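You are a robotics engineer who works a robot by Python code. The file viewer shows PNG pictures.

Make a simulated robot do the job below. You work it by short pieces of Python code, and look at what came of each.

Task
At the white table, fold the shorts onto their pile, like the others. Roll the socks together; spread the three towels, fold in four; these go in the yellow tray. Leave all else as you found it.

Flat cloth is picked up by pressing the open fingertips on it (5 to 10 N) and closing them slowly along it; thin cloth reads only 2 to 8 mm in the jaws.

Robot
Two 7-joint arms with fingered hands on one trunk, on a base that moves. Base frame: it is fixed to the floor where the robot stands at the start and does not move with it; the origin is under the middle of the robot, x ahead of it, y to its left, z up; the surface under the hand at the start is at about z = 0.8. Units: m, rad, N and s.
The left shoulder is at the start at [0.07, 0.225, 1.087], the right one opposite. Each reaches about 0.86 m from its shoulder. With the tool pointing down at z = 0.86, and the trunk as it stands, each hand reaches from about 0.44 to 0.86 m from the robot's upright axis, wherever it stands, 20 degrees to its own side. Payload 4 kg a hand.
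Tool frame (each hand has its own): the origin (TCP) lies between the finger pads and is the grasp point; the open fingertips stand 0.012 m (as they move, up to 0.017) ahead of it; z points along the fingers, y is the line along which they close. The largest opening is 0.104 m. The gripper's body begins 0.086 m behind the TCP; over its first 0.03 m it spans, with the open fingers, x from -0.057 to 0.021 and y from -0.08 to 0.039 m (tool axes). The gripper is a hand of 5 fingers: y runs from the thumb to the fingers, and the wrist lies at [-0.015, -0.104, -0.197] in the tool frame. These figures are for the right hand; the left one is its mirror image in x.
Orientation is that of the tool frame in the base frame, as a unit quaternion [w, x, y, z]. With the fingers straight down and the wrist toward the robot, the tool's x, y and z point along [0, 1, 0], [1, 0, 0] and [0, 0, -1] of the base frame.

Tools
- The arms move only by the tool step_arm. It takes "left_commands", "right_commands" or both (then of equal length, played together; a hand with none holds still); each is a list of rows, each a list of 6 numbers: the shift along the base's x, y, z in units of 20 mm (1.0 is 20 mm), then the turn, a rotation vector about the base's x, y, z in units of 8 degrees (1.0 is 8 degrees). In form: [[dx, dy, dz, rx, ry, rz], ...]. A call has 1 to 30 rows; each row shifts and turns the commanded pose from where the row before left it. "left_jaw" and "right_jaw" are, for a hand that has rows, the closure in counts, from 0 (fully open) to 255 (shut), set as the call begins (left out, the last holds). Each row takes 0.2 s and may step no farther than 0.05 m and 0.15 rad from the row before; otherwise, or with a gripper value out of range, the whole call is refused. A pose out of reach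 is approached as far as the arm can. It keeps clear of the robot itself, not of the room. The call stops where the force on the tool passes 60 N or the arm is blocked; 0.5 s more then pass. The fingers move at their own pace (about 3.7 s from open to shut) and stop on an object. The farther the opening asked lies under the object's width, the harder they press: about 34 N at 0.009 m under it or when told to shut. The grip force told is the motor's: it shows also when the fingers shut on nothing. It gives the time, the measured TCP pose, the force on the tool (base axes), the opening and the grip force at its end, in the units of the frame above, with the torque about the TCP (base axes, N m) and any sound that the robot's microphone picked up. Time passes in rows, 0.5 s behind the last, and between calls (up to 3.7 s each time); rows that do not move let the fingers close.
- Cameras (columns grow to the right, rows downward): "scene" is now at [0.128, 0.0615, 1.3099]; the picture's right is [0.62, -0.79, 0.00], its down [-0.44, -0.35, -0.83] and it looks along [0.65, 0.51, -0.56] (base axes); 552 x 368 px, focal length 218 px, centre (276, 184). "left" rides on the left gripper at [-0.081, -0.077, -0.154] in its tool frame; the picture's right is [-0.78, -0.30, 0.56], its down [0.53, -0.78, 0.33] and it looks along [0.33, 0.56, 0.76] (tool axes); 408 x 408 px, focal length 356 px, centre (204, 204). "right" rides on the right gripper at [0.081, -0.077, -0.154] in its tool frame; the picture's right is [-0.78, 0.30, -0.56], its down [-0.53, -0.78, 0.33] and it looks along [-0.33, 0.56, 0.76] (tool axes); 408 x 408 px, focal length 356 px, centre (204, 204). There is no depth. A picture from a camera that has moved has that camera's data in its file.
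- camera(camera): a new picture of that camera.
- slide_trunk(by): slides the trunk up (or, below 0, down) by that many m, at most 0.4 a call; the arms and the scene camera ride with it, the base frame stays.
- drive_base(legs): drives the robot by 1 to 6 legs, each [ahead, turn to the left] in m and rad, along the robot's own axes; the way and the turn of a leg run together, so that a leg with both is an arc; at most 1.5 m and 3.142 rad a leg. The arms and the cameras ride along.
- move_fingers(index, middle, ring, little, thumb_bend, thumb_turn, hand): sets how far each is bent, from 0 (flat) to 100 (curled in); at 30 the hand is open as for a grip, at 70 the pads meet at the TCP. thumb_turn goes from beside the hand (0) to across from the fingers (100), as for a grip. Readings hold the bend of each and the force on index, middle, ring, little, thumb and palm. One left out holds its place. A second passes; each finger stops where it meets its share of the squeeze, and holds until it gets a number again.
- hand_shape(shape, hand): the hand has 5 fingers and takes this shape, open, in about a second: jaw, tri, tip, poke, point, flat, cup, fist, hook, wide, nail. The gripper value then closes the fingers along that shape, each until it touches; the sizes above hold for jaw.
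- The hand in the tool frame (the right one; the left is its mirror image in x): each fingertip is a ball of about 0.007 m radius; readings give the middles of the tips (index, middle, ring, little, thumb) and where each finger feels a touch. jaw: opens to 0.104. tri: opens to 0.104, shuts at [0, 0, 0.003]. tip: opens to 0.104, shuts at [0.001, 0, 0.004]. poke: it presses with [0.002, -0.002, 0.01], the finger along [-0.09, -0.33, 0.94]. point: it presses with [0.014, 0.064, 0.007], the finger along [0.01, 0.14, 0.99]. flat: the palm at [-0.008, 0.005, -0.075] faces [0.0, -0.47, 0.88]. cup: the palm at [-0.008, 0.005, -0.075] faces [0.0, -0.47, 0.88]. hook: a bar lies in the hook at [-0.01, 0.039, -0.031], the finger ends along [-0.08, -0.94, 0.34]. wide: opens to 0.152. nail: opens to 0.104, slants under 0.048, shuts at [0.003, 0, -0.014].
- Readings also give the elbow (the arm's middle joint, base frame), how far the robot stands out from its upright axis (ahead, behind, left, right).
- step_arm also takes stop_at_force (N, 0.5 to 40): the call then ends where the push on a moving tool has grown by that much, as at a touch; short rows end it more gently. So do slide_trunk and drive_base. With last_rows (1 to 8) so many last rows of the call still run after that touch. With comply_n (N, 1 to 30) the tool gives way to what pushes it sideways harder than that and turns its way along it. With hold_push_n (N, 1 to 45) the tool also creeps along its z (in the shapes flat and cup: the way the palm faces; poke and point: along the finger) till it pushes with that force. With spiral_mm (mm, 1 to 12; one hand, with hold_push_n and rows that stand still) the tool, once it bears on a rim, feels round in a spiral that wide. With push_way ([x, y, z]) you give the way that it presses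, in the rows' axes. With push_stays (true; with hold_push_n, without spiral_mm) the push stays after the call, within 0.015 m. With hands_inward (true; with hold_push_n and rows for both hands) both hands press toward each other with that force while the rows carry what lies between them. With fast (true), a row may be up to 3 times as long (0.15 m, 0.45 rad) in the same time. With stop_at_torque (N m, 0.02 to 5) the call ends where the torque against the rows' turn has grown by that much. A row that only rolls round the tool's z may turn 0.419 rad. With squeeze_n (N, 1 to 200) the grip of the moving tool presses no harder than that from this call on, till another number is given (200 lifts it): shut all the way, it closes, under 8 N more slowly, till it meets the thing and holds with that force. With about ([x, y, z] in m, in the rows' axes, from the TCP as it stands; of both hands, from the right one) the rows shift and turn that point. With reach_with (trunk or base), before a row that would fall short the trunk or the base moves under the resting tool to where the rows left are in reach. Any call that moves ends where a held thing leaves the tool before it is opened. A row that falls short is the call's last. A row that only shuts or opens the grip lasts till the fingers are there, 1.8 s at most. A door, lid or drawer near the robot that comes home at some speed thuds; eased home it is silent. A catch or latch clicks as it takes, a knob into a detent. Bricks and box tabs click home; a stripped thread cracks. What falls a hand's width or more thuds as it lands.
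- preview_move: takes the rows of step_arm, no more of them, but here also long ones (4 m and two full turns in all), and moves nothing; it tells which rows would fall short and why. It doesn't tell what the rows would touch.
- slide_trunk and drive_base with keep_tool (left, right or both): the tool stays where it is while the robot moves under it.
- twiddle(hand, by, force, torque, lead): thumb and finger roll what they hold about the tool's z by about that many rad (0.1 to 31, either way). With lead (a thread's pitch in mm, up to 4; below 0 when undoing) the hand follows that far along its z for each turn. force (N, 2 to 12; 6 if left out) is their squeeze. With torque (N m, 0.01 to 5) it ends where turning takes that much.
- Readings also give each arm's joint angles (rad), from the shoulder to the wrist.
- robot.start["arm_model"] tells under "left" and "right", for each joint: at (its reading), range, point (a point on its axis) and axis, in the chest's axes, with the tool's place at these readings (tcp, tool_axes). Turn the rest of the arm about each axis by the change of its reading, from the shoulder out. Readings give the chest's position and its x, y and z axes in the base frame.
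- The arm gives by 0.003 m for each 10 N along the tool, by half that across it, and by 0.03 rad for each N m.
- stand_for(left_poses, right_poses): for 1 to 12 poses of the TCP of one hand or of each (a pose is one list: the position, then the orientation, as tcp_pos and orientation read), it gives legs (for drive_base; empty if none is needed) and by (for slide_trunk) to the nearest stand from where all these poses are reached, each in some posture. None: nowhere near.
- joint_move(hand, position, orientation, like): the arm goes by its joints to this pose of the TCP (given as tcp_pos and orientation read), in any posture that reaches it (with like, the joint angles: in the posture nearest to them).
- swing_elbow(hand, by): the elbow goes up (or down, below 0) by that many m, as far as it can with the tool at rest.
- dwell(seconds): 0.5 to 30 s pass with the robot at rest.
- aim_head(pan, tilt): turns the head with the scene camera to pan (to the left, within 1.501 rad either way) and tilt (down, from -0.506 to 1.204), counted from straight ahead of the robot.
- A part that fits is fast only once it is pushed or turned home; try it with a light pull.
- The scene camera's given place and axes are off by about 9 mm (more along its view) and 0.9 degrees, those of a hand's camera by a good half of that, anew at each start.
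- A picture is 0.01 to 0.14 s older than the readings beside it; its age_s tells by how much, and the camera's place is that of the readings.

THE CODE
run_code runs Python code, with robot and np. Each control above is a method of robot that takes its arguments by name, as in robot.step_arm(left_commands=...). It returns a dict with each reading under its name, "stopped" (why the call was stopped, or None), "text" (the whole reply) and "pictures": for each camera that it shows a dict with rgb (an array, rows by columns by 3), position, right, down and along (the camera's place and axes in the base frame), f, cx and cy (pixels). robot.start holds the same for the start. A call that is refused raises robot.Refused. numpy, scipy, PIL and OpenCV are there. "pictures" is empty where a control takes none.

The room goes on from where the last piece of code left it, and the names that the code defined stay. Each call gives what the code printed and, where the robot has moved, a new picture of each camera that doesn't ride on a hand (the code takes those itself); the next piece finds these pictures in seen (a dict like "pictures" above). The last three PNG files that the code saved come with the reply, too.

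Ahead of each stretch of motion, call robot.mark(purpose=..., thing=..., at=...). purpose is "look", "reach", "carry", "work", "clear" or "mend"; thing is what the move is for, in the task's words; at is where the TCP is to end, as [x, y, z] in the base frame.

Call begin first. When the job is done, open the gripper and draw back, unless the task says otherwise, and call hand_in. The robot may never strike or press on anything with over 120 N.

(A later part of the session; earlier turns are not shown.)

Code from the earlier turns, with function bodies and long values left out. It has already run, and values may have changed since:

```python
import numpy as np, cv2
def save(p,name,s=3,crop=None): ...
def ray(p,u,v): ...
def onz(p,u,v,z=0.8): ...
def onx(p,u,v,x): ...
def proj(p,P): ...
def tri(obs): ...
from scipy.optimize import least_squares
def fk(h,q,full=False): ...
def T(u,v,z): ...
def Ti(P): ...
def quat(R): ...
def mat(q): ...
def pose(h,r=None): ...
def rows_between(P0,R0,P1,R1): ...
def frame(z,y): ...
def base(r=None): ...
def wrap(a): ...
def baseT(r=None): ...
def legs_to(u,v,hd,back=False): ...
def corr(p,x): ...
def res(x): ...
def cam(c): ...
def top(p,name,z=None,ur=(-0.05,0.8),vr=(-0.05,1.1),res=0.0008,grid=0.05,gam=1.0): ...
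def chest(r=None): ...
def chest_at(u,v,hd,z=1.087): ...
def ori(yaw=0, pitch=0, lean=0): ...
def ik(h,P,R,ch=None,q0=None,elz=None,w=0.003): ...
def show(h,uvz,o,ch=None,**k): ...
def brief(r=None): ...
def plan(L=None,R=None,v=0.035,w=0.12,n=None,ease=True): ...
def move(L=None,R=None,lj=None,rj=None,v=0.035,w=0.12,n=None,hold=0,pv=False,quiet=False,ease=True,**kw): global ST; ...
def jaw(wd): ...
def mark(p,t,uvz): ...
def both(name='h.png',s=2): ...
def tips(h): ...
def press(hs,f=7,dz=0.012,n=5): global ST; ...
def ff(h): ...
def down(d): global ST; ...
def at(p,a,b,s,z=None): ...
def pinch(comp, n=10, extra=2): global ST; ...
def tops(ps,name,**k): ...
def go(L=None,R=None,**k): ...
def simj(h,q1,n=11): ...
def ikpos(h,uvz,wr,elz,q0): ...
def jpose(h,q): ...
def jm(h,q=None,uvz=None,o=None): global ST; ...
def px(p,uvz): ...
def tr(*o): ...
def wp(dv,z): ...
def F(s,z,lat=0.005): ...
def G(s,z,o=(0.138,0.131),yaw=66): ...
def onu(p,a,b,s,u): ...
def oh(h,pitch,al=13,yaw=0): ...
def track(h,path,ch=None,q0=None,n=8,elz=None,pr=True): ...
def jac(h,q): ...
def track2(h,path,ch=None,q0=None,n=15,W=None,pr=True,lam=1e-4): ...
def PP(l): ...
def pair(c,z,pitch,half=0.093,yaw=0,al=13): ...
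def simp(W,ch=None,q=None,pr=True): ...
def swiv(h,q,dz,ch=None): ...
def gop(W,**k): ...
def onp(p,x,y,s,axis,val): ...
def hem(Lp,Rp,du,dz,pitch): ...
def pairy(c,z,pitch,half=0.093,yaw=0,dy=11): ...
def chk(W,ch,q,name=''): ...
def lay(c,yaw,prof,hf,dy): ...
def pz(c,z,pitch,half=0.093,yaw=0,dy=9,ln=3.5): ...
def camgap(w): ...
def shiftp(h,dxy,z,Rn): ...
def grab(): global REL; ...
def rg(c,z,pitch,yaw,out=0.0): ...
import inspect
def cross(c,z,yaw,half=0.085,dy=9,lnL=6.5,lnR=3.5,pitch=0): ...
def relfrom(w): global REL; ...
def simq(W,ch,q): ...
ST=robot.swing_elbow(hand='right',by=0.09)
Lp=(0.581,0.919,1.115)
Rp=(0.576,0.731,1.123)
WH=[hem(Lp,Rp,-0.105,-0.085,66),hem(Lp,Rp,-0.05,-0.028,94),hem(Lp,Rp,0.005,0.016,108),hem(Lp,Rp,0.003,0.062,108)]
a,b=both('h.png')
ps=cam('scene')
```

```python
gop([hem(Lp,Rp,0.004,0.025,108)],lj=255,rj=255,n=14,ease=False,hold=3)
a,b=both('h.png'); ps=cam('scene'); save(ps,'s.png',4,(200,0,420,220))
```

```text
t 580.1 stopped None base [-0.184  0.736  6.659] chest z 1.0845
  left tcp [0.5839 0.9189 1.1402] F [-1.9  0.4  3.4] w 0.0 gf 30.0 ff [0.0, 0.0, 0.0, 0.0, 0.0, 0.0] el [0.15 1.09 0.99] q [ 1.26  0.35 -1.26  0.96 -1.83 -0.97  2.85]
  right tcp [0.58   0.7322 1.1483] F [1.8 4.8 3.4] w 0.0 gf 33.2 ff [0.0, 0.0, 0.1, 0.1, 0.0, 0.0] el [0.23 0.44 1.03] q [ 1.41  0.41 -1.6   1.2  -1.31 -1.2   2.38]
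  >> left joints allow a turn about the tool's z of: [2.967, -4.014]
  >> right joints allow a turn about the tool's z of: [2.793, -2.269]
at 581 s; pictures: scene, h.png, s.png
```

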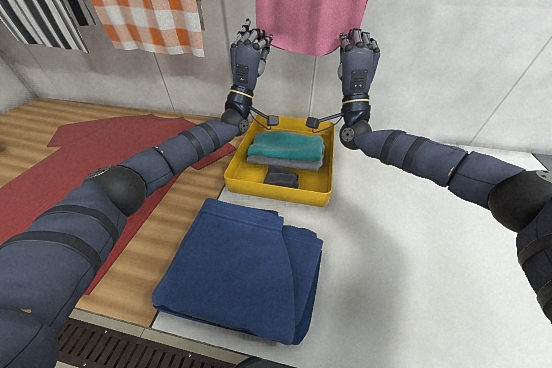

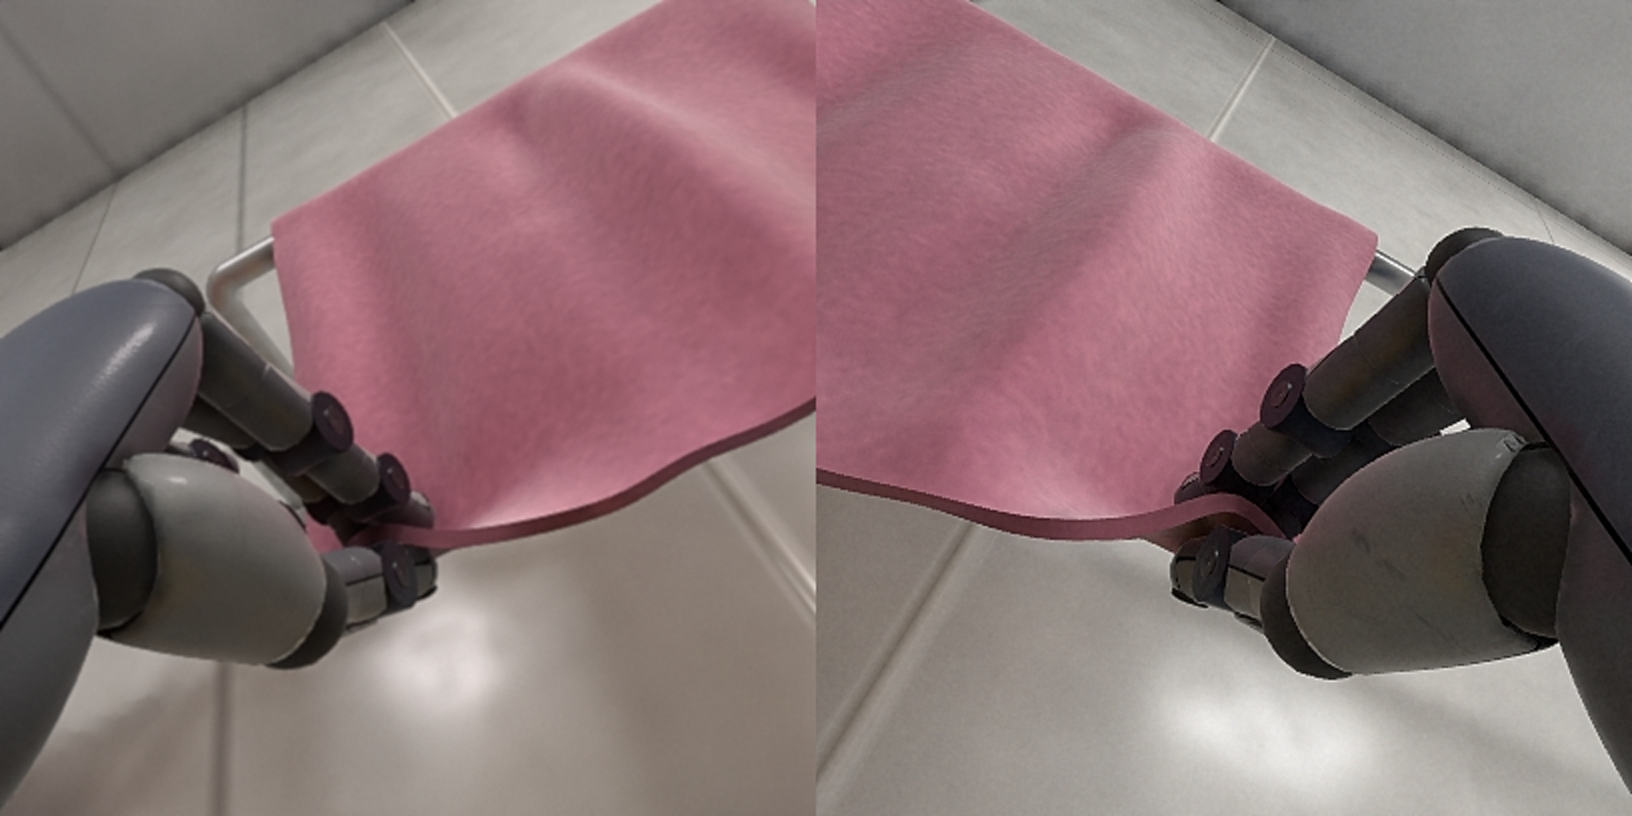

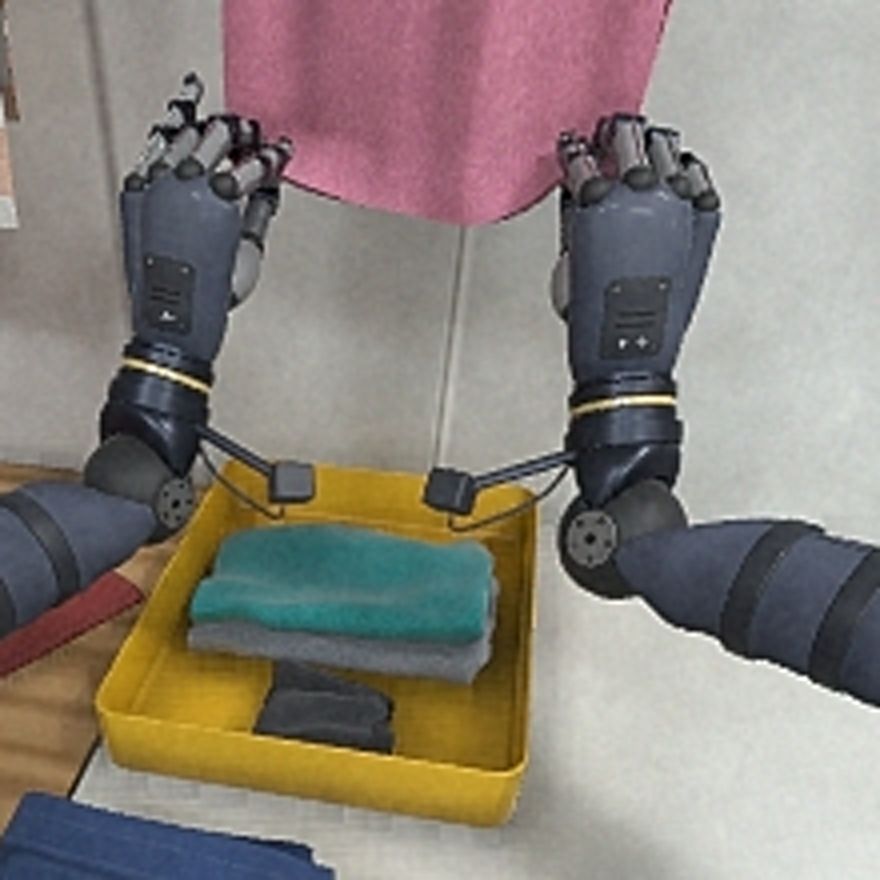

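```python
vm=0.825
WP=[pair((0.51,vm),1.19,95,.0955),pair((0.39,vm),1.295,74,.097),pair((0.265,vm),1.385,57,.098)]
simp(WP)
mark('carry','pink towel',(0.265,vm,1.385))
gop(WP,v=0.028,hold=3)
a,b=both('h.png'); ps=cam('scene'); save(ps,'s.png',2)
```

```text
left [0.51 0.92 1.19] q [ 1.18  0.61 -1.05  1.61 -1.21 -0.63  2.17] err 0.000 el [0.1  1.17 0.99] wr [0.33 0.98 1.07] minel 0.98
left [0.39 0.92 1.3 ] q [ 1.72  0.89 -1.18  2.08  0.17 -0.9   1.43] err 0.000 el [0.05 1.23 1.12] wr [0.18 0.98 1.25] minel 0.98
left [0.26 0.92 1.38] q [ 2.19  0.89 -1.08  2.04  1.04 -1.26  1.13] err 0.000 el [0.   1.23 1.22] wr [0.05 0.98 1.4 ] minel 0.98
right [0.51 0.73 1.19] q [ 1.48  0.6  -1.5   1.73 -0.88 -1.13  1.93] err 0.000 el [0.21 0.38 1.06] wr [0.33 0.67 1.07] minel 1.04
right [0.39 0.73 1.3 ] q [ 1.82  0.64 -1.27  2.12  0.07 -1.41  1.42] err 0.000 el [0.2  0.37 1.16] wr [0.18 0.67 1.25] minel 1.04
right [0.26 0.73 1.38] q [ 2.17  0.48 -0.98  2.02  0.76 -1.8   1.27] err 0.000 el [0.17 0.41 1.27] wr [0.05 0.67 1.4 ] minel 1.04
t 585.7 stopped None base [-0.184  0.736  6.659] chest z 1.0861
  left tcp [0.2647 0.9232 1.3842] F [-0.2 -0.4  2.7] w 0.0 gf 34.3 ff [0.0, 0.1, 0.0, 0.0, 0.0, 0.1] el [0.   1.23 1.22] q [ 2.21  0.9  -1.1   2.05  1.05 -1.25  1.14]
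  right tcp [0.2655 0.7266 1.3854] F [1.9 5.  0.5] w 0.0 gf 34.2 ff [0.0, 0.0, 0.0, 0.0, 0.0, 0.1] el [0.17 0.41 1.26] q [ 2.16  0.47 -0.97  2.03  0.74 -1.81  1.25]
  >> left joints allow a turn about the tool's z of: [3.665, -2.443]
  >> right joints allow a turn about the tool's z of: [1.92, -4.014]
at 588 s; pictures: scene, h.png, s.png
```

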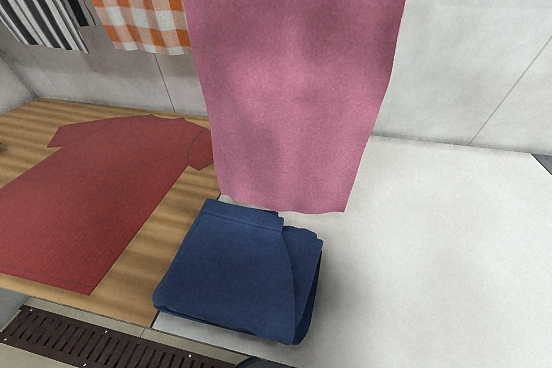

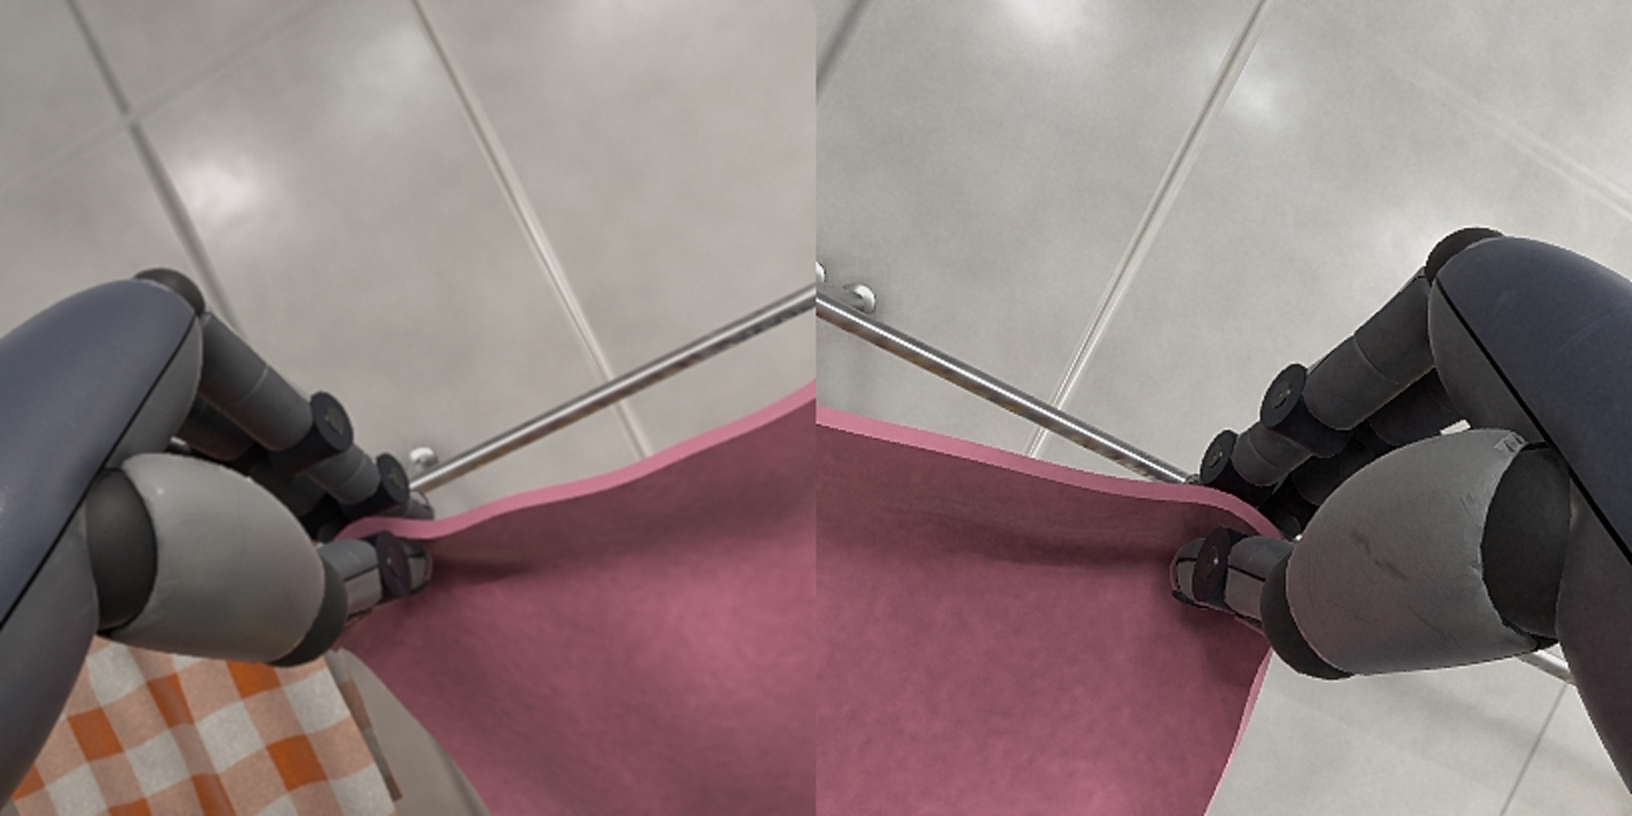

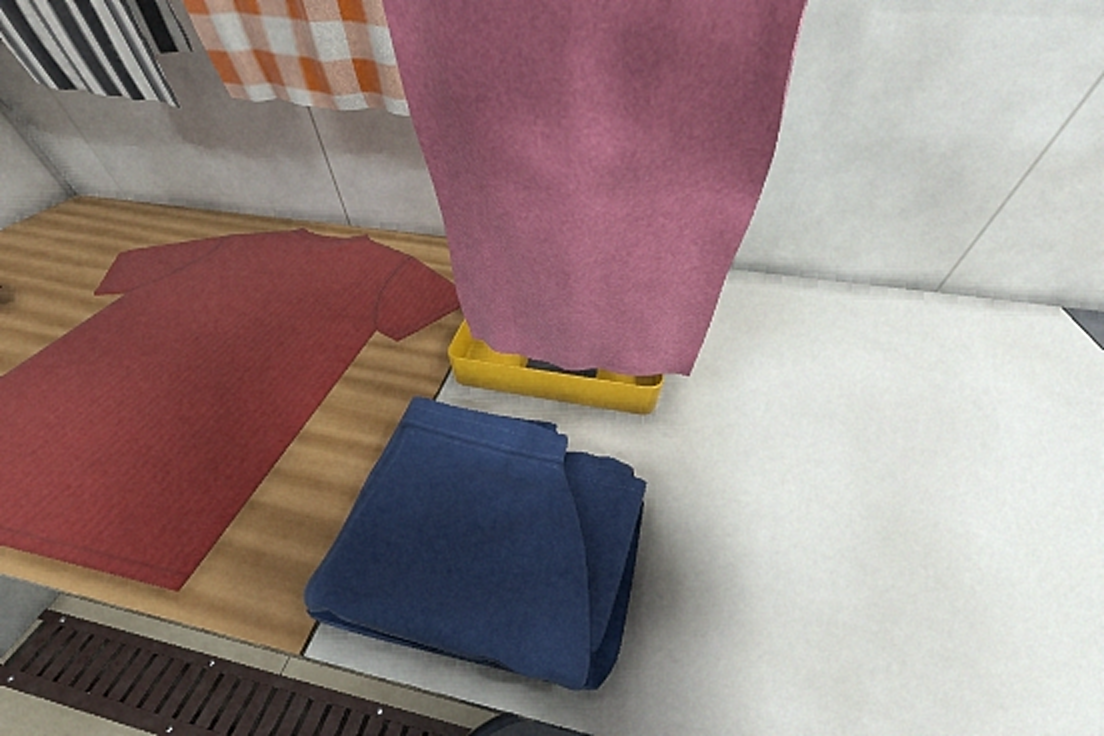

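```python
print(ST['stands out'])
q0={h:np.array(ST[h+'_joint angles']) for h in ('left','right')}
vs=0.355; hf=0.098
ch=chest_at(-0.275,0.42,-1,1.086)
W=[pair((0.542,vs),1.31,50,hf),pair((0.485,vs),1.253,50,hf),pair((0.425,vs),1.195,50,hf)]
q1=chk(W,ch,q0)
ch2=chest_at(-0.43,0.42,-1,1.086)
W2=[pair((0.425,vs),1.195,50,hf),pair((0.25,vs),1.016,50,hf),pair((0.125,vs),0.888,50,hf),pair((0.062,vs),0.826,54,hf),pair((0.022,vs),0.836,55,hf),pair((0.10,vs),0.895,40,hf,al=8),pairy((0.17,vs),0.91,18,0.1)]
q2=chk(W2,ch2,q1)
```

```text
[0.5, 0.27, 0.55, 0.43]
-- 
left [0.54 0.45 1.31] q [ 1.95  0.16 -1.35  0.77  0.8  -0.7   0.89] err 0.000 el [0.1  0.67 1.21] wr [0.33 0.51 1.35] minel 1.21
left [0.48 0.45 1.25] q [ 1.86  0.38 -1.37  1.3   0.56 -0.89  1.21] err 0.000 el [0.1  0.74 1.18] wr [0.27 0.51 1.29] minel 1.18
left [0.42 0.45 1.2 ] q [ 1.78  0.52 -1.39  1.67  0.41 -1.07  1.39] err 0.000 el [0.09 0.78 1.15] wr [0.21 0.51 1.24] minel 1.15
right [0.54 0.26 1.31] q [ 1.84  0.34 -1.08  0.84  0.88 -0.7   0.54] err 0.000 el [0.09 0.1  1.18] wr [0.33 0.2  1.35] minel 1.17
right [0.48 0.26 1.25] q [ 1.69  0.56 -1.08  1.35  0.67 -0.83  0.85] err 0.000 el [0.07 0.03 1.13] wr [0.27 0.2  1.29] minel 1.13
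right [0.42 0.26 1.2 ] q [ 1.54  0.73 -1.06  1.72  0.53 -0.93  1.05] err 0.000 el [ 0.05 -0.02  1.09] wr [0.21 0.2  1.24] minel 1.09
-- 
left [0.42 0.45 1.2 ] q [ 1.77  0.19 -1.43  0.82  0.55 -0.56  1.13] err 0.000 el [-0.04  0.68  1.16] wr [0.21 0.51 1.24] minel 1.15
left [0.25 0.45 1.02] q [ 1.41  0.58 -1.46  1.85 -0.05 -1.1   1.63] err 0.000 el [-0.07  0.8   1.04] wr [0.04 0.51 1.06] minel 1.04
left [0.12 0.45 0.89] q [ 1.1   0.64 -1.63  2.16 -0.47 -1.38  1.78] err 0.000 el [-0.11  0.82  0.96] wr [-0.09  0.51  0.93] minel 0.96
left [0.06 0.45 0.83] q [ 0.92  0.62 -1.78  2.16 -0.82 -1.5   1.86] err 0.000 el [-0.13  0.82  0.91] wr [-0.15  0.51  0.85] minel 0.91
left [0.02 0.45 0.84] q [ 0.88  0.62 -1.83  2.26 -0.9  -1.6   1.79] err 0.000 el [-0.14  0.82  0.9 ] wr [-0.19  0.51  0.86] minel 0.90
left [0.1  0.45 0.9 ] q [ 1.11  0.59 -1.52  2.25 -0.2  -1.56  1.6 ] err 0.000 el [-0.1   0.81  0.96] wr [-0.1   0.5   0.98] minel 0.90
left [0.17 0.45 0.91] q [ 1.36  0.53 -1.38  1.91  0.52 -1.38  1.19] err 0.000 el [-0.06  0.79  1.03] wr [0.01 0.49 1.07] minel 0.90
right [0.42 0.26 1.2 ] q [ 1.66  0.37 -1.16  0.88  0.74 -0.51  0.7 ] err 0.000 el [-0.05  0.09  1.12] wr [0.21 0.2  1.24] minel 1.09
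right [0.25 0.26 1.02] q [ 1.07  0.8  -1.02  1.91  0.05 -0.83  1.3 ] err 0.000 el [-0.15 -0.04  0.98] wr [0.04 0.2  1.06] minel 0.98
right [0.12 0.26 0.89] q [ 0.58  0.95 -1.01  2.23 -0.5  -0.9   1.6 ] err 0.000 el [-0.25 -0.07  0.92] wr [-0.09  0.2   0.93] minel 0.92
right [0.06 0.26 0.83] q [ 0.29  0.97 -1.05  2.24 -0.98 -0.93  1.84] err 0.000 el [-0.3  -0.07  0.9 ] wr [-0.15  0.2   0.85] minel 0.90
right [0.02 0.26 0.84] q [ 0.2   1.03 -1.07  2.35 -1.07 -1.    1.85] err 0.000 el [-0.32 -0.08  0.91] wr [-0.19  0.2   0.86] minel 0.90
right [0.1  0.26 0.9 ] q [ 0.65  0.93 -0.99  2.35 -0.17 -1.15  1.36] err 0.000 el [-0.23 -0.06  0.93] wr [-0.1   0.21  0.98] minel 0.90
right [0.17 0.25 0.91] q [ 1.08  0.78 -1.02  2.    0.57 -1.27  0.85] err 0.000 el [-0.15 -0.03  0.98] wr [0.01 0.22 1.07] minel 0.90
at 588 s; pictures: none, as the robot has not moved
```

```python
def simlegs(b,legs):
    u,v,h=b[0],b[1],np.radians(b[2])
    for L,t in legs:
        ch_=L if abs(t)<1e-6 else L*np.sin(t/2)/(t/2)
        u+=ch_*np.cos(h+t/2); v+=ch_*np.sin(h+t/2); h+=t
    return np.array([u,v,np.degrees(h)])
b0=baseT()
def rs(x): return (simlegs(b0,[[-0.07,x[0]],[x[1],0],[0,x[2]]])-[-0.272,0.42,-1])*[1,1,0.01]
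x=least_squares(rs,[1.3,-0.27,-1.4]).x; lg=[[-0.07,float(x[0])],[float(x[1]),0],[0,float(x[2])]]; print(lg)
mark('carry','pink towel',(0.18,0.41,1.385))
ST=robot.drive_base(legs=lg); brief()
ps=cam('scene'); save(ps,'s.png',2)
```

```text
[[-0.07, 1.3037572641643302], [-0.2738466614605608, 0], [0, -1.4374320315745657]]
t 597.3 stopped None base [-0.271  0.417 -0.102] chest z 1.085
  left tcp [0.1966 0.5546 1.3843] F [-1.4 -0.2  2.4] w 0.0 gf 33.6 ff [0.0, 0.1, 0.0, 0.0, 0.0, 0.1] el [-0.03  0.89  1.22] q [ 2.19  0.9  -1.1   2.03  1.05 -1.23  1.13]
  right tcp [0.1752 0.359  1.385 ] F [1.1 2.7 2. ] w 0.0 gf 33.9 ff [0.0, 0.0, 0.0, 0.0, 0.1, 0.0] el [0.05 0.06 1.26] q [ 2.14  0.47 -0.97  2.02  0.72 -1.8   1.25]
at 598 s; pictures: scene, s.png
```

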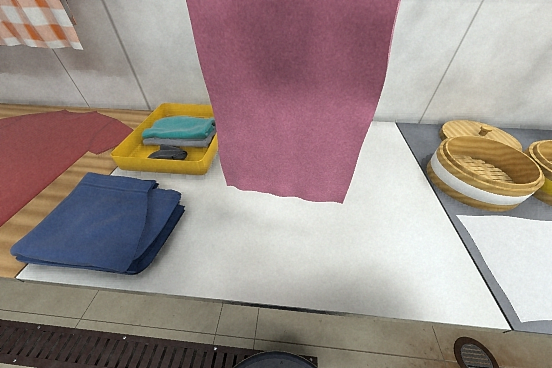

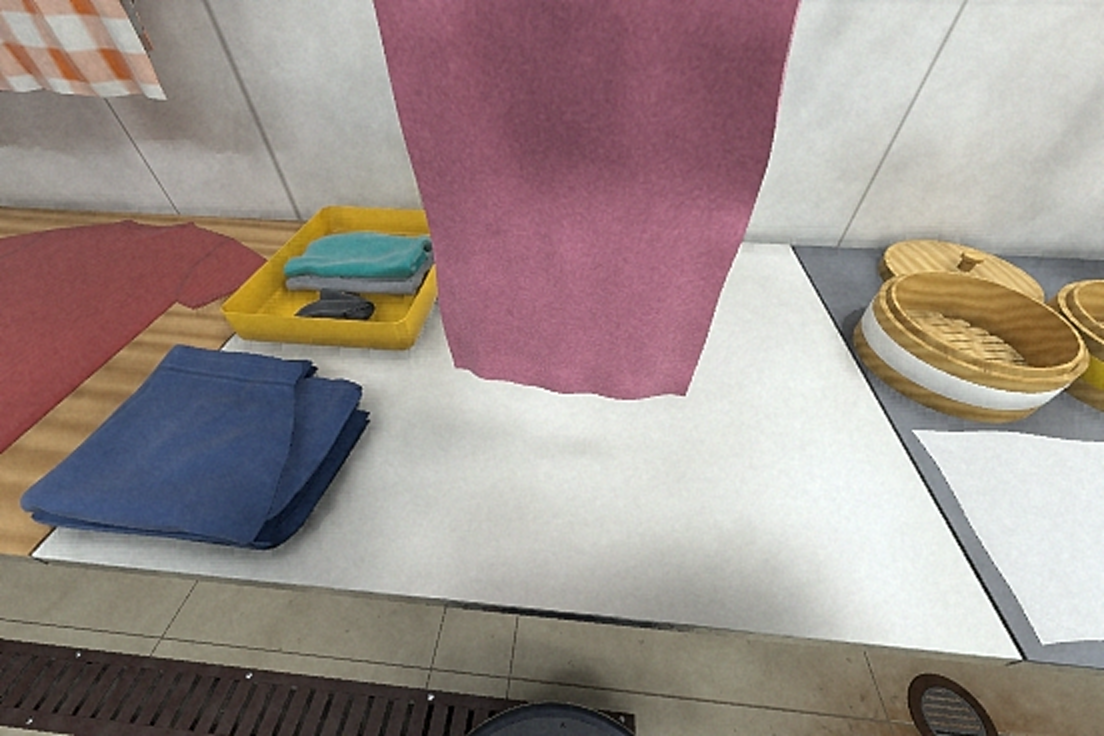

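```python
vs=0.355
mark('carry','pink towel',(0.542,vs,1.31))
gop([pair((0.40,0.39),1.335,53,hf,-1),pair((0.542,vs),1.312,50,hf)],v=0.028,hold=3)
ps=cam('scene'); save(ps,'s.png',4,(200,0,420,180)); a,b=both('h.png')
```

```text
t 602.9 stopped None base [-0.271  0.417 -0.102] chest z 1.0851
  left tcp [0.543  0.4529 1.3121] F [-1.3 -1.2  2.7] w 0.0 gf 33.7 ff [0.0, 0.0, 0.1, 0.0, 0.1, 0.1] el [0.11 0.66 1.21] q [ 1.95  0.11 -1.33  0.7   0.82 -0.67  0.83]
  right tcp [0.5414 0.2563 1.3115] F [0.7 2.7 2. ] w 0.0 gf 34.2 ff [0.0, 0.1, 0.0, 0.1, 0.1, 0.1] el [0.1  0.09 1.17] q [ 1.82  0.36 -1.04  0.86  0.84 -0.72  0.54]
  >> left joints allow a turn about the tool's z of: [0.175, -0.698]
  >> right joints allow a turn about the tool's z of: [1.047, -0.698]
at 604 s; pictures: scene, s.png, h.png
```

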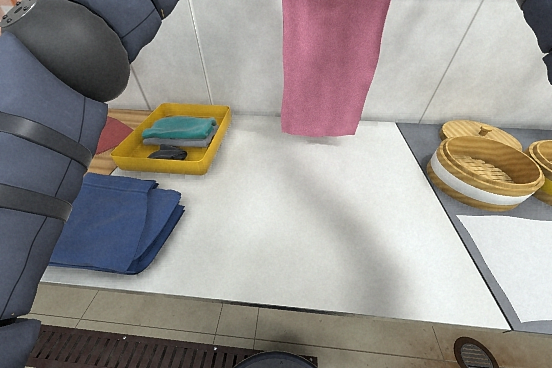

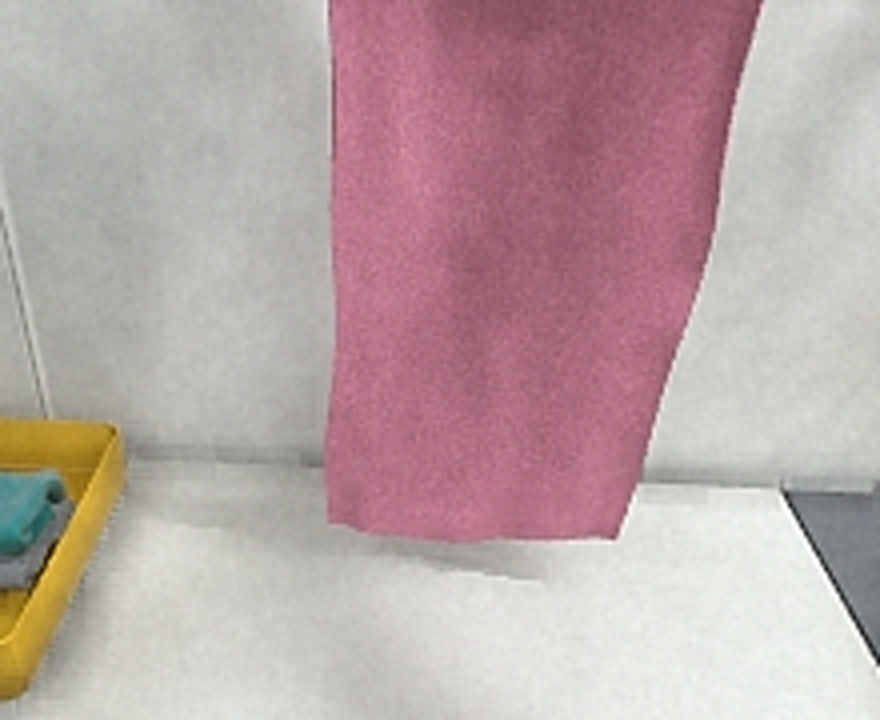

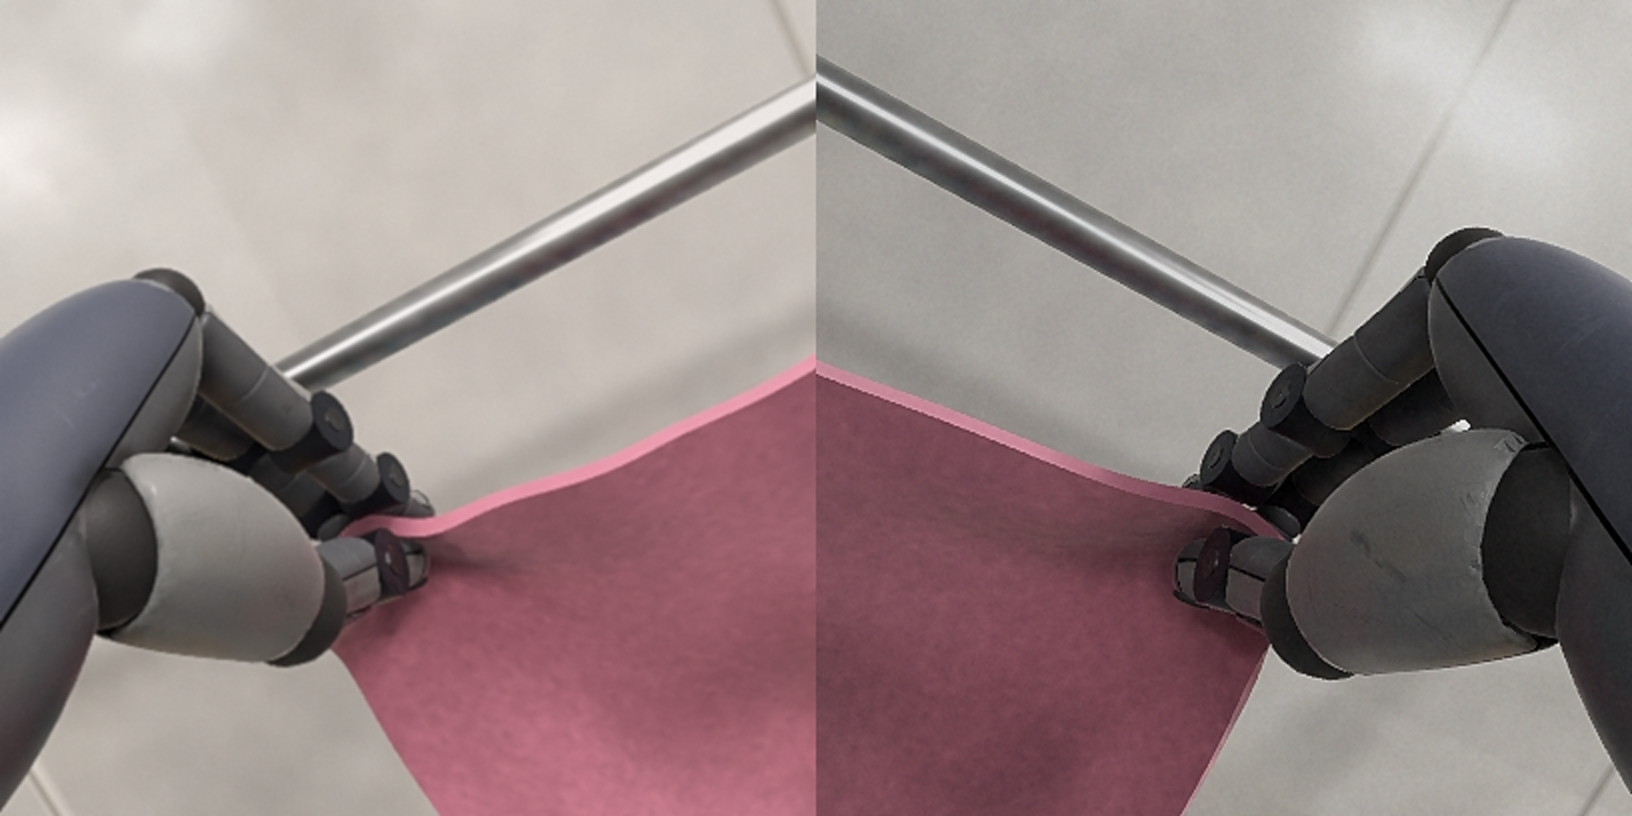

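```python
def hemh(p):
    im=p['rgb'].astype(int); m=(im[...,0]-im[...,1]>35)&(im[...,2]-im[...,1]>8)
    out=[]
    for x in (286,300,318,335,350):
        ys=np.where(m[:200,x])[0]; y=ys.max()+0.5; out.append(onp(p,x,y,1,0,0.546)[1:])
    return np.array(out).T
print(hemh(ps))
for i in range(3):
    p=cam('scene'); print(hemh(p)[1])
```

```text
[[0.46  0.41  0.346 0.287 0.237]
 [0.863 0.854 0.854 0.857 0.864]]
[0.855 0.845 0.841 0.849 0.856]
[0.855 0.845 0.841 0.849 0.856]
[0.851 0.845 0.841 0.849 0.856]
at 607 s; pictures: none, as the robot has not moved
```

```python
mark('work','pink towel',(0.062,vs,0.826))
gop([pair((u,vs),z,50,hf) for u,z in [(0.529,1.285),(0.486,1.251),(0.425,1.193)]],v=0.025)
ps=cam('scene'); save(ps,'s.png',4,(200,0,420,200))
```

```text
t 610.0 stopped None base [-0.271  0.417 -0.102] chest z 1.0851
  left tcp [0.4244 0.4525 1.193 ] F [ 0.  -0.3  2.4] w 0.0 gf 33.8 ff [0.0, 0.0, 0.1, 0.0, 0.1, 0.0] el [0.09 0.78 1.15] q [ 1.78  0.49 -1.39  1.64  0.42 -1.05  1.39]
  right tcp [0.4255 0.2566 1.1934] F [1.  1.5 1.4] w 0.0 gf 33.9 ff [0.0, 0.1, 0.0, 0.0, 0.0, 0.0] el [ 0.05 -0.02  1.08] q [ 1.52  0.75 -1.04  1.73  0.53 -0.94  1.05]
  >> left joints allow a turn about the tool's z of: [0.873, -2.618]
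  >> right joints allow a turn about the tool's z of: [2.443, -0.524]
at 611 s; pictures: scene, s.png
```

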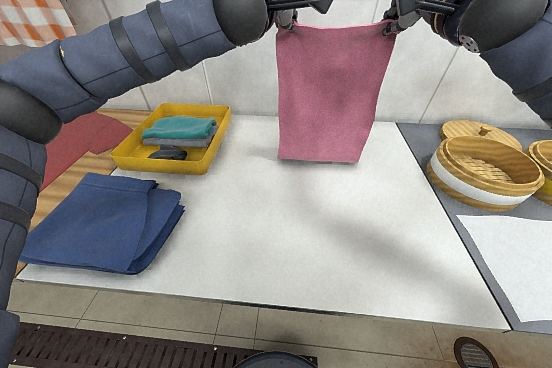

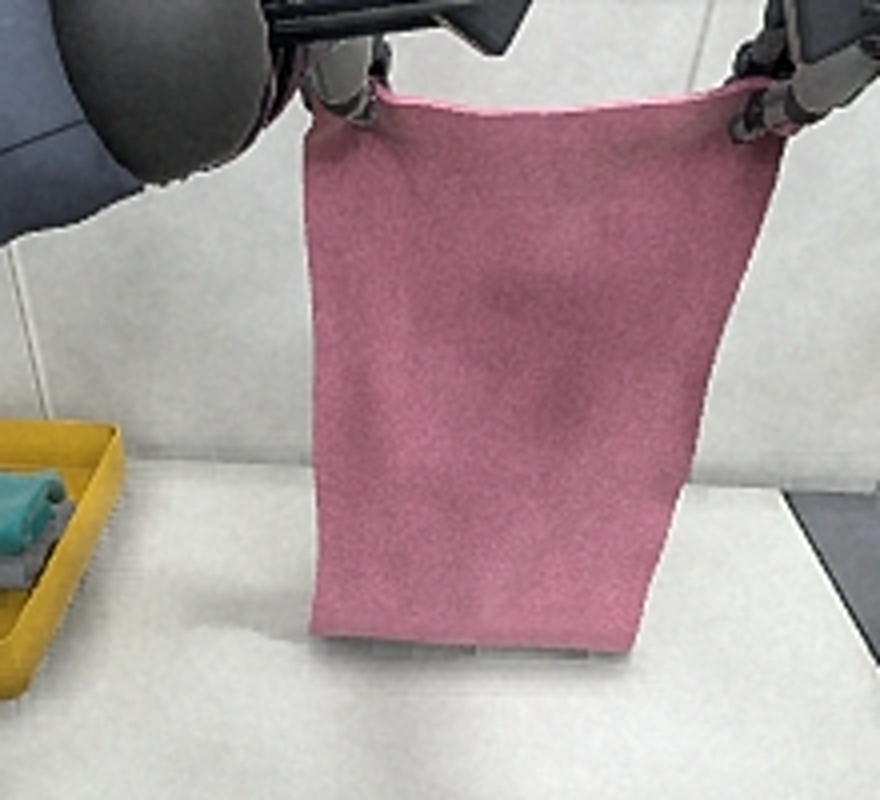

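```python
ST=robot.drive_base(legs=[[-0.157,0]],keep_tool='both'); brief()
W=[pair((u,vs),z,p,hf) for u,z,p in [(0.25,1.015,50),(0.125,0.887,50),(0.087,0.852,52),(0.062,0.826,54)]]
simp(W)
gop(W,v=0.028)
ps=cam('scene'); save(ps,'s.png',3,(180,60,420,280)); a,b=both('h.png')
tops([ps],'t.png',z=0.807,ur=(-0.02,0.62),vr=(0.1,0.6),res=0.0008)
```

```text
t 617.0 stopped None base [-0.425  0.417 -0.445] chest z 1.0857
  left tcp [0.427  0.4494 1.1933] F [-0.5 -0.2  1.6] w 0.0 gf 33.7 ff [0.0, 0.0, 0.0, 0.1, 0.1, 0.1] el [-0.04  0.68  1.15] q [ 1.78  0.19 -1.42  0.86  0.52 -0.6   1.15]
  right tcp [0.4276 0.2538 1.1927] F [0.7 3.3 2.1] w 0.0 gf 34.0 ff [0.0, 0.1, 0.1, 0.0, 0.0, 0.0] el [-0.05  0.07  1.11] q [ 1.64  0.42 -1.11  0.97  0.68 -0.56  0.73]
left [0.25 0.45 1.01] q [ 1.41  0.58 -1.45  1.89 -0.05 -1.12  1.62] err 0.000 el [-0.06  0.8   1.04] wr [0.04 0.51 1.06] minel 1.04
left [0.12 0.45 0.89] q [ 1.1   0.63 -1.63  2.18 -0.49 -1.4   1.77] err 0.000 el [-0.1   0.82  0.96] wr [-0.09  0.51  0.93] minel 0.96
left [0.09 0.45 0.85] q [ 0.99  0.63 -1.72  2.2  -0.69 -1.47  1.81] err 0.000 el [-0.12  0.82  0.93] wr [-0.13  0.51  0.89] minel 0.93
left [0.06 0.45 0.83] q [ 0.92  0.62 -1.79  2.18 -0.84 -1.52  1.84] err 0.000 el [-0.13  0.82  0.91] wr [-0.15  0.51  0.85] minel 0.91
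right [0.25 0.26 1.01] q [ 1.04  0.83 -0.99  1.96  0.04 -0.86  1.3 ] err 0.000 el [-0.14 -0.04  0.97] wr [0.04 0.2  1.06] minel 0.97
right [0.12 0.26 0.89] q [ 0.54  0.98 -1.    2.27 -0.52 -0.93  1.61] err 0.000 el [-0.24 -0.07  0.92] wr [-0.09  0.2   0.93] minel 0.92
right [0.09 0.26 0.85] q [ 0.37  1.   -1.02  2.3  -0.79 -0.95  1.74] err 0.000 el [-0.27 -0.08  0.91] wr [-0.13  0.2   0.89] minel 0.91
right [0.06 0.26 0.83] q [ 0.26  1.   -1.05  2.28 -1.01 -0.96  1.85] err 0.000 el [-0.29 -0.08  0.9 ] wr [-0.15  0.2   0.85] minel 0.90
t 623.2 stopped None base [-0.424  0.417 -0.503] chest z 1.0857
  left tcp [0.0589 0.4548 0.8264] F [-0.4 -1.4  1.6] w 0.0 gf 34.0 ff [0.0, 0.1, 0.0, 0.0, 0.0, 0.0] el [-0.14  0.82  0.91] q [ 0.89  0.62 -1.77  2.2  -0.84 -1.51  1.82]
  right tcp [0.0589 0.2587 0.8263] F [1.7 2.3 1.5] w 0.0 gf 33.7 ff [0.0, 0.0, 0.0, 0.1, 0.0, 0.0] el [-0.31 -0.07  0.9 ] q [ 0.22  0.98 -1.02  2.28 -1.02 -0.96  1.84]
  >> left joints allow a turn about the tool's z of: [2.269, -1.92]
  >> right joints allow a turn about the tool's z of: [2.269, -1.396]
at 623 s; pictures: scene, s.png, h.png, t.png
```

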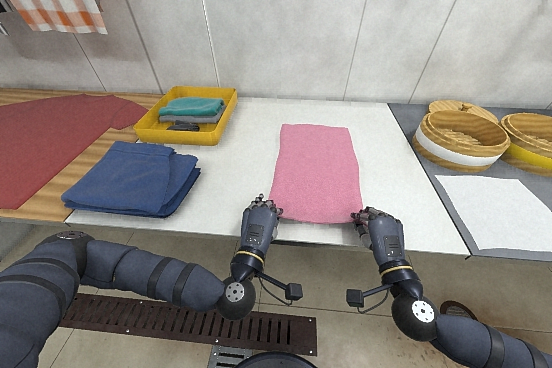

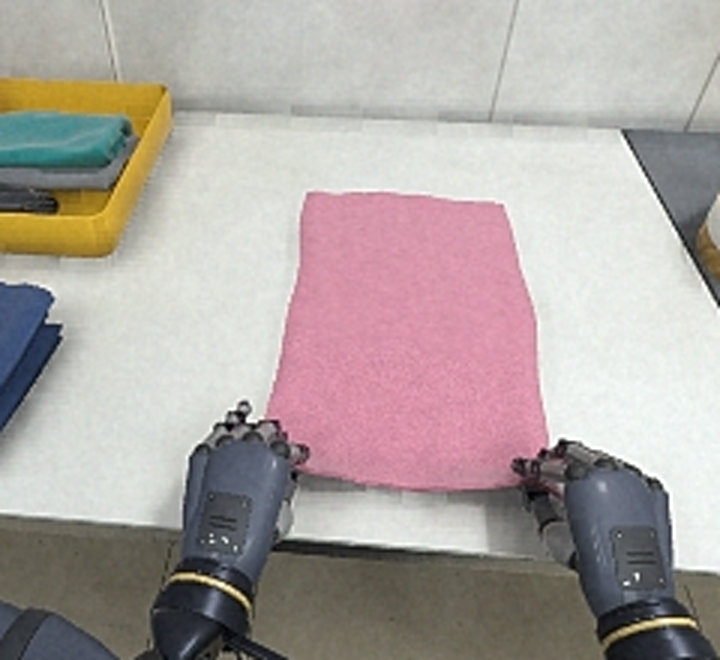

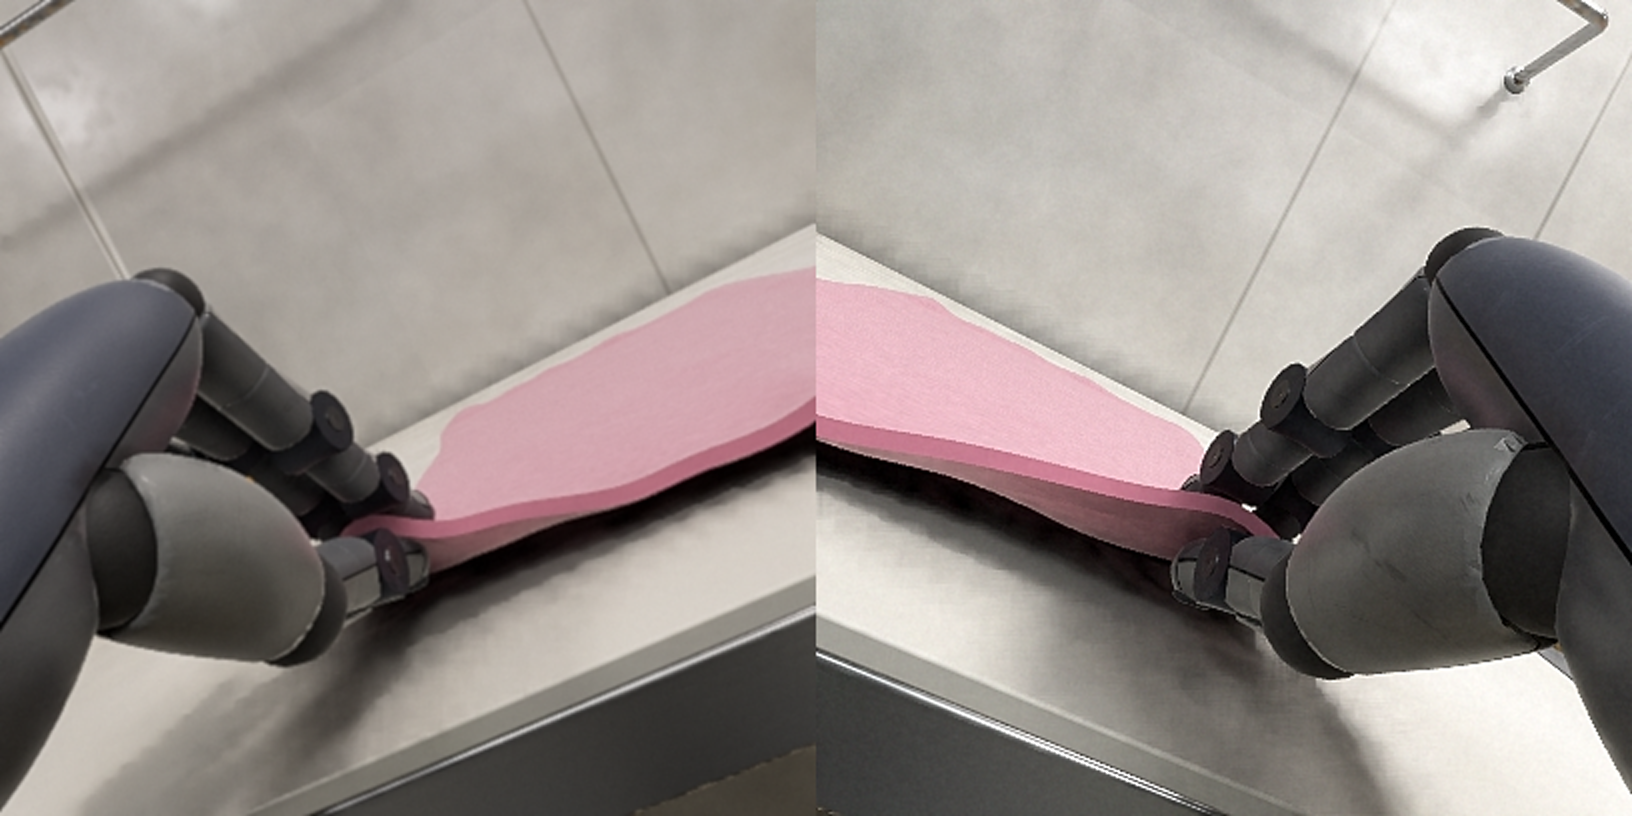

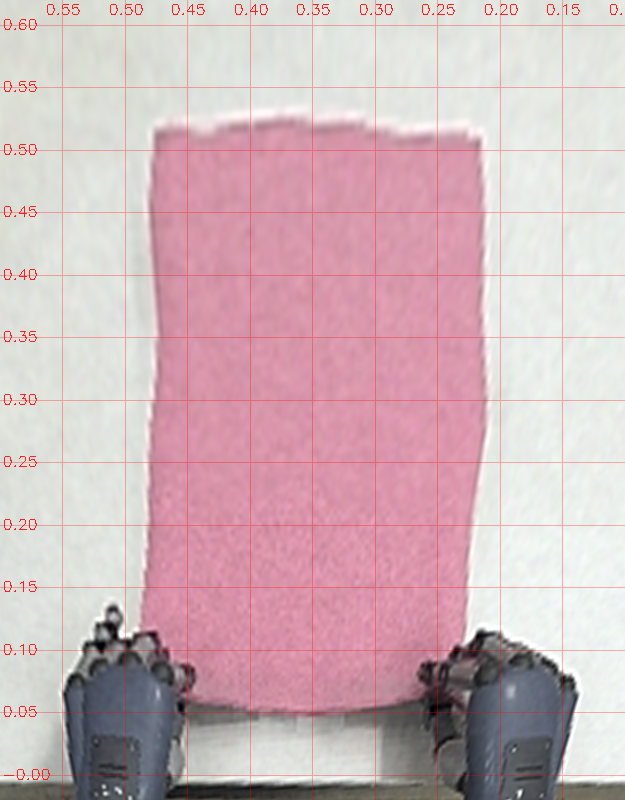

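```python
mark('clear','pink towel',(0.17,vs,0.91))
gop([pair((0.058,vs),0.831,54,hf)],lj=jaw(0.028),rj=jaw(0.028),n=4,quiet=True)
gop([pair((0.020,vs),0.836,55,hf),pair((0.03,vs),0.868,56,hf),pair((0.10,vs),0.895,40,hf,al=8),pairy((0.17,vs),0.91,18,0.1)])
ps=cam('scene'); save(ps,'s.png',3,(180,60,420,280)); a,b=both('h.png')
tops([ps,a,b],'t.png',z=0.807,ur=(-0.02,0.62),vr=(0.14,0.56),res=0.0008)
```

```text
t 627.1 stopped None base [-0.424  0.417 -0.503] chest z 1.0865
  left tcp [0.1699 0.4549 0.9104] F [-2.4 -0.5 -0.1] w 0.0254 gf 0.1 ff [0.1, 0.0, 0.1, 0.0, 0.1, 0.0] el [-0.07  0.79  1.02] q [ 1.35  0.52 -1.36  1.95  0.52 -1.41  1.18]
  right tcp [0.1703 0.255  0.9095] F [-0.7 -1.5  2. ] w 0.0298 gf 0.0 ff [0.1, 0.0, 0.1, 0.0, 0.0, 0.0] el [-0.15 -0.03  0.97] q [ 1.03  0.8  -0.97  2.06  0.56 -1.3   0.85]
  >> left joints allow a turn about the tool's z of: [3.84, -1.92]
  >> right joints allow a turn about the tool's z of: [2.094, -3.665]
at 627 s; pictures: scene, s.png, h.png, t.png
```

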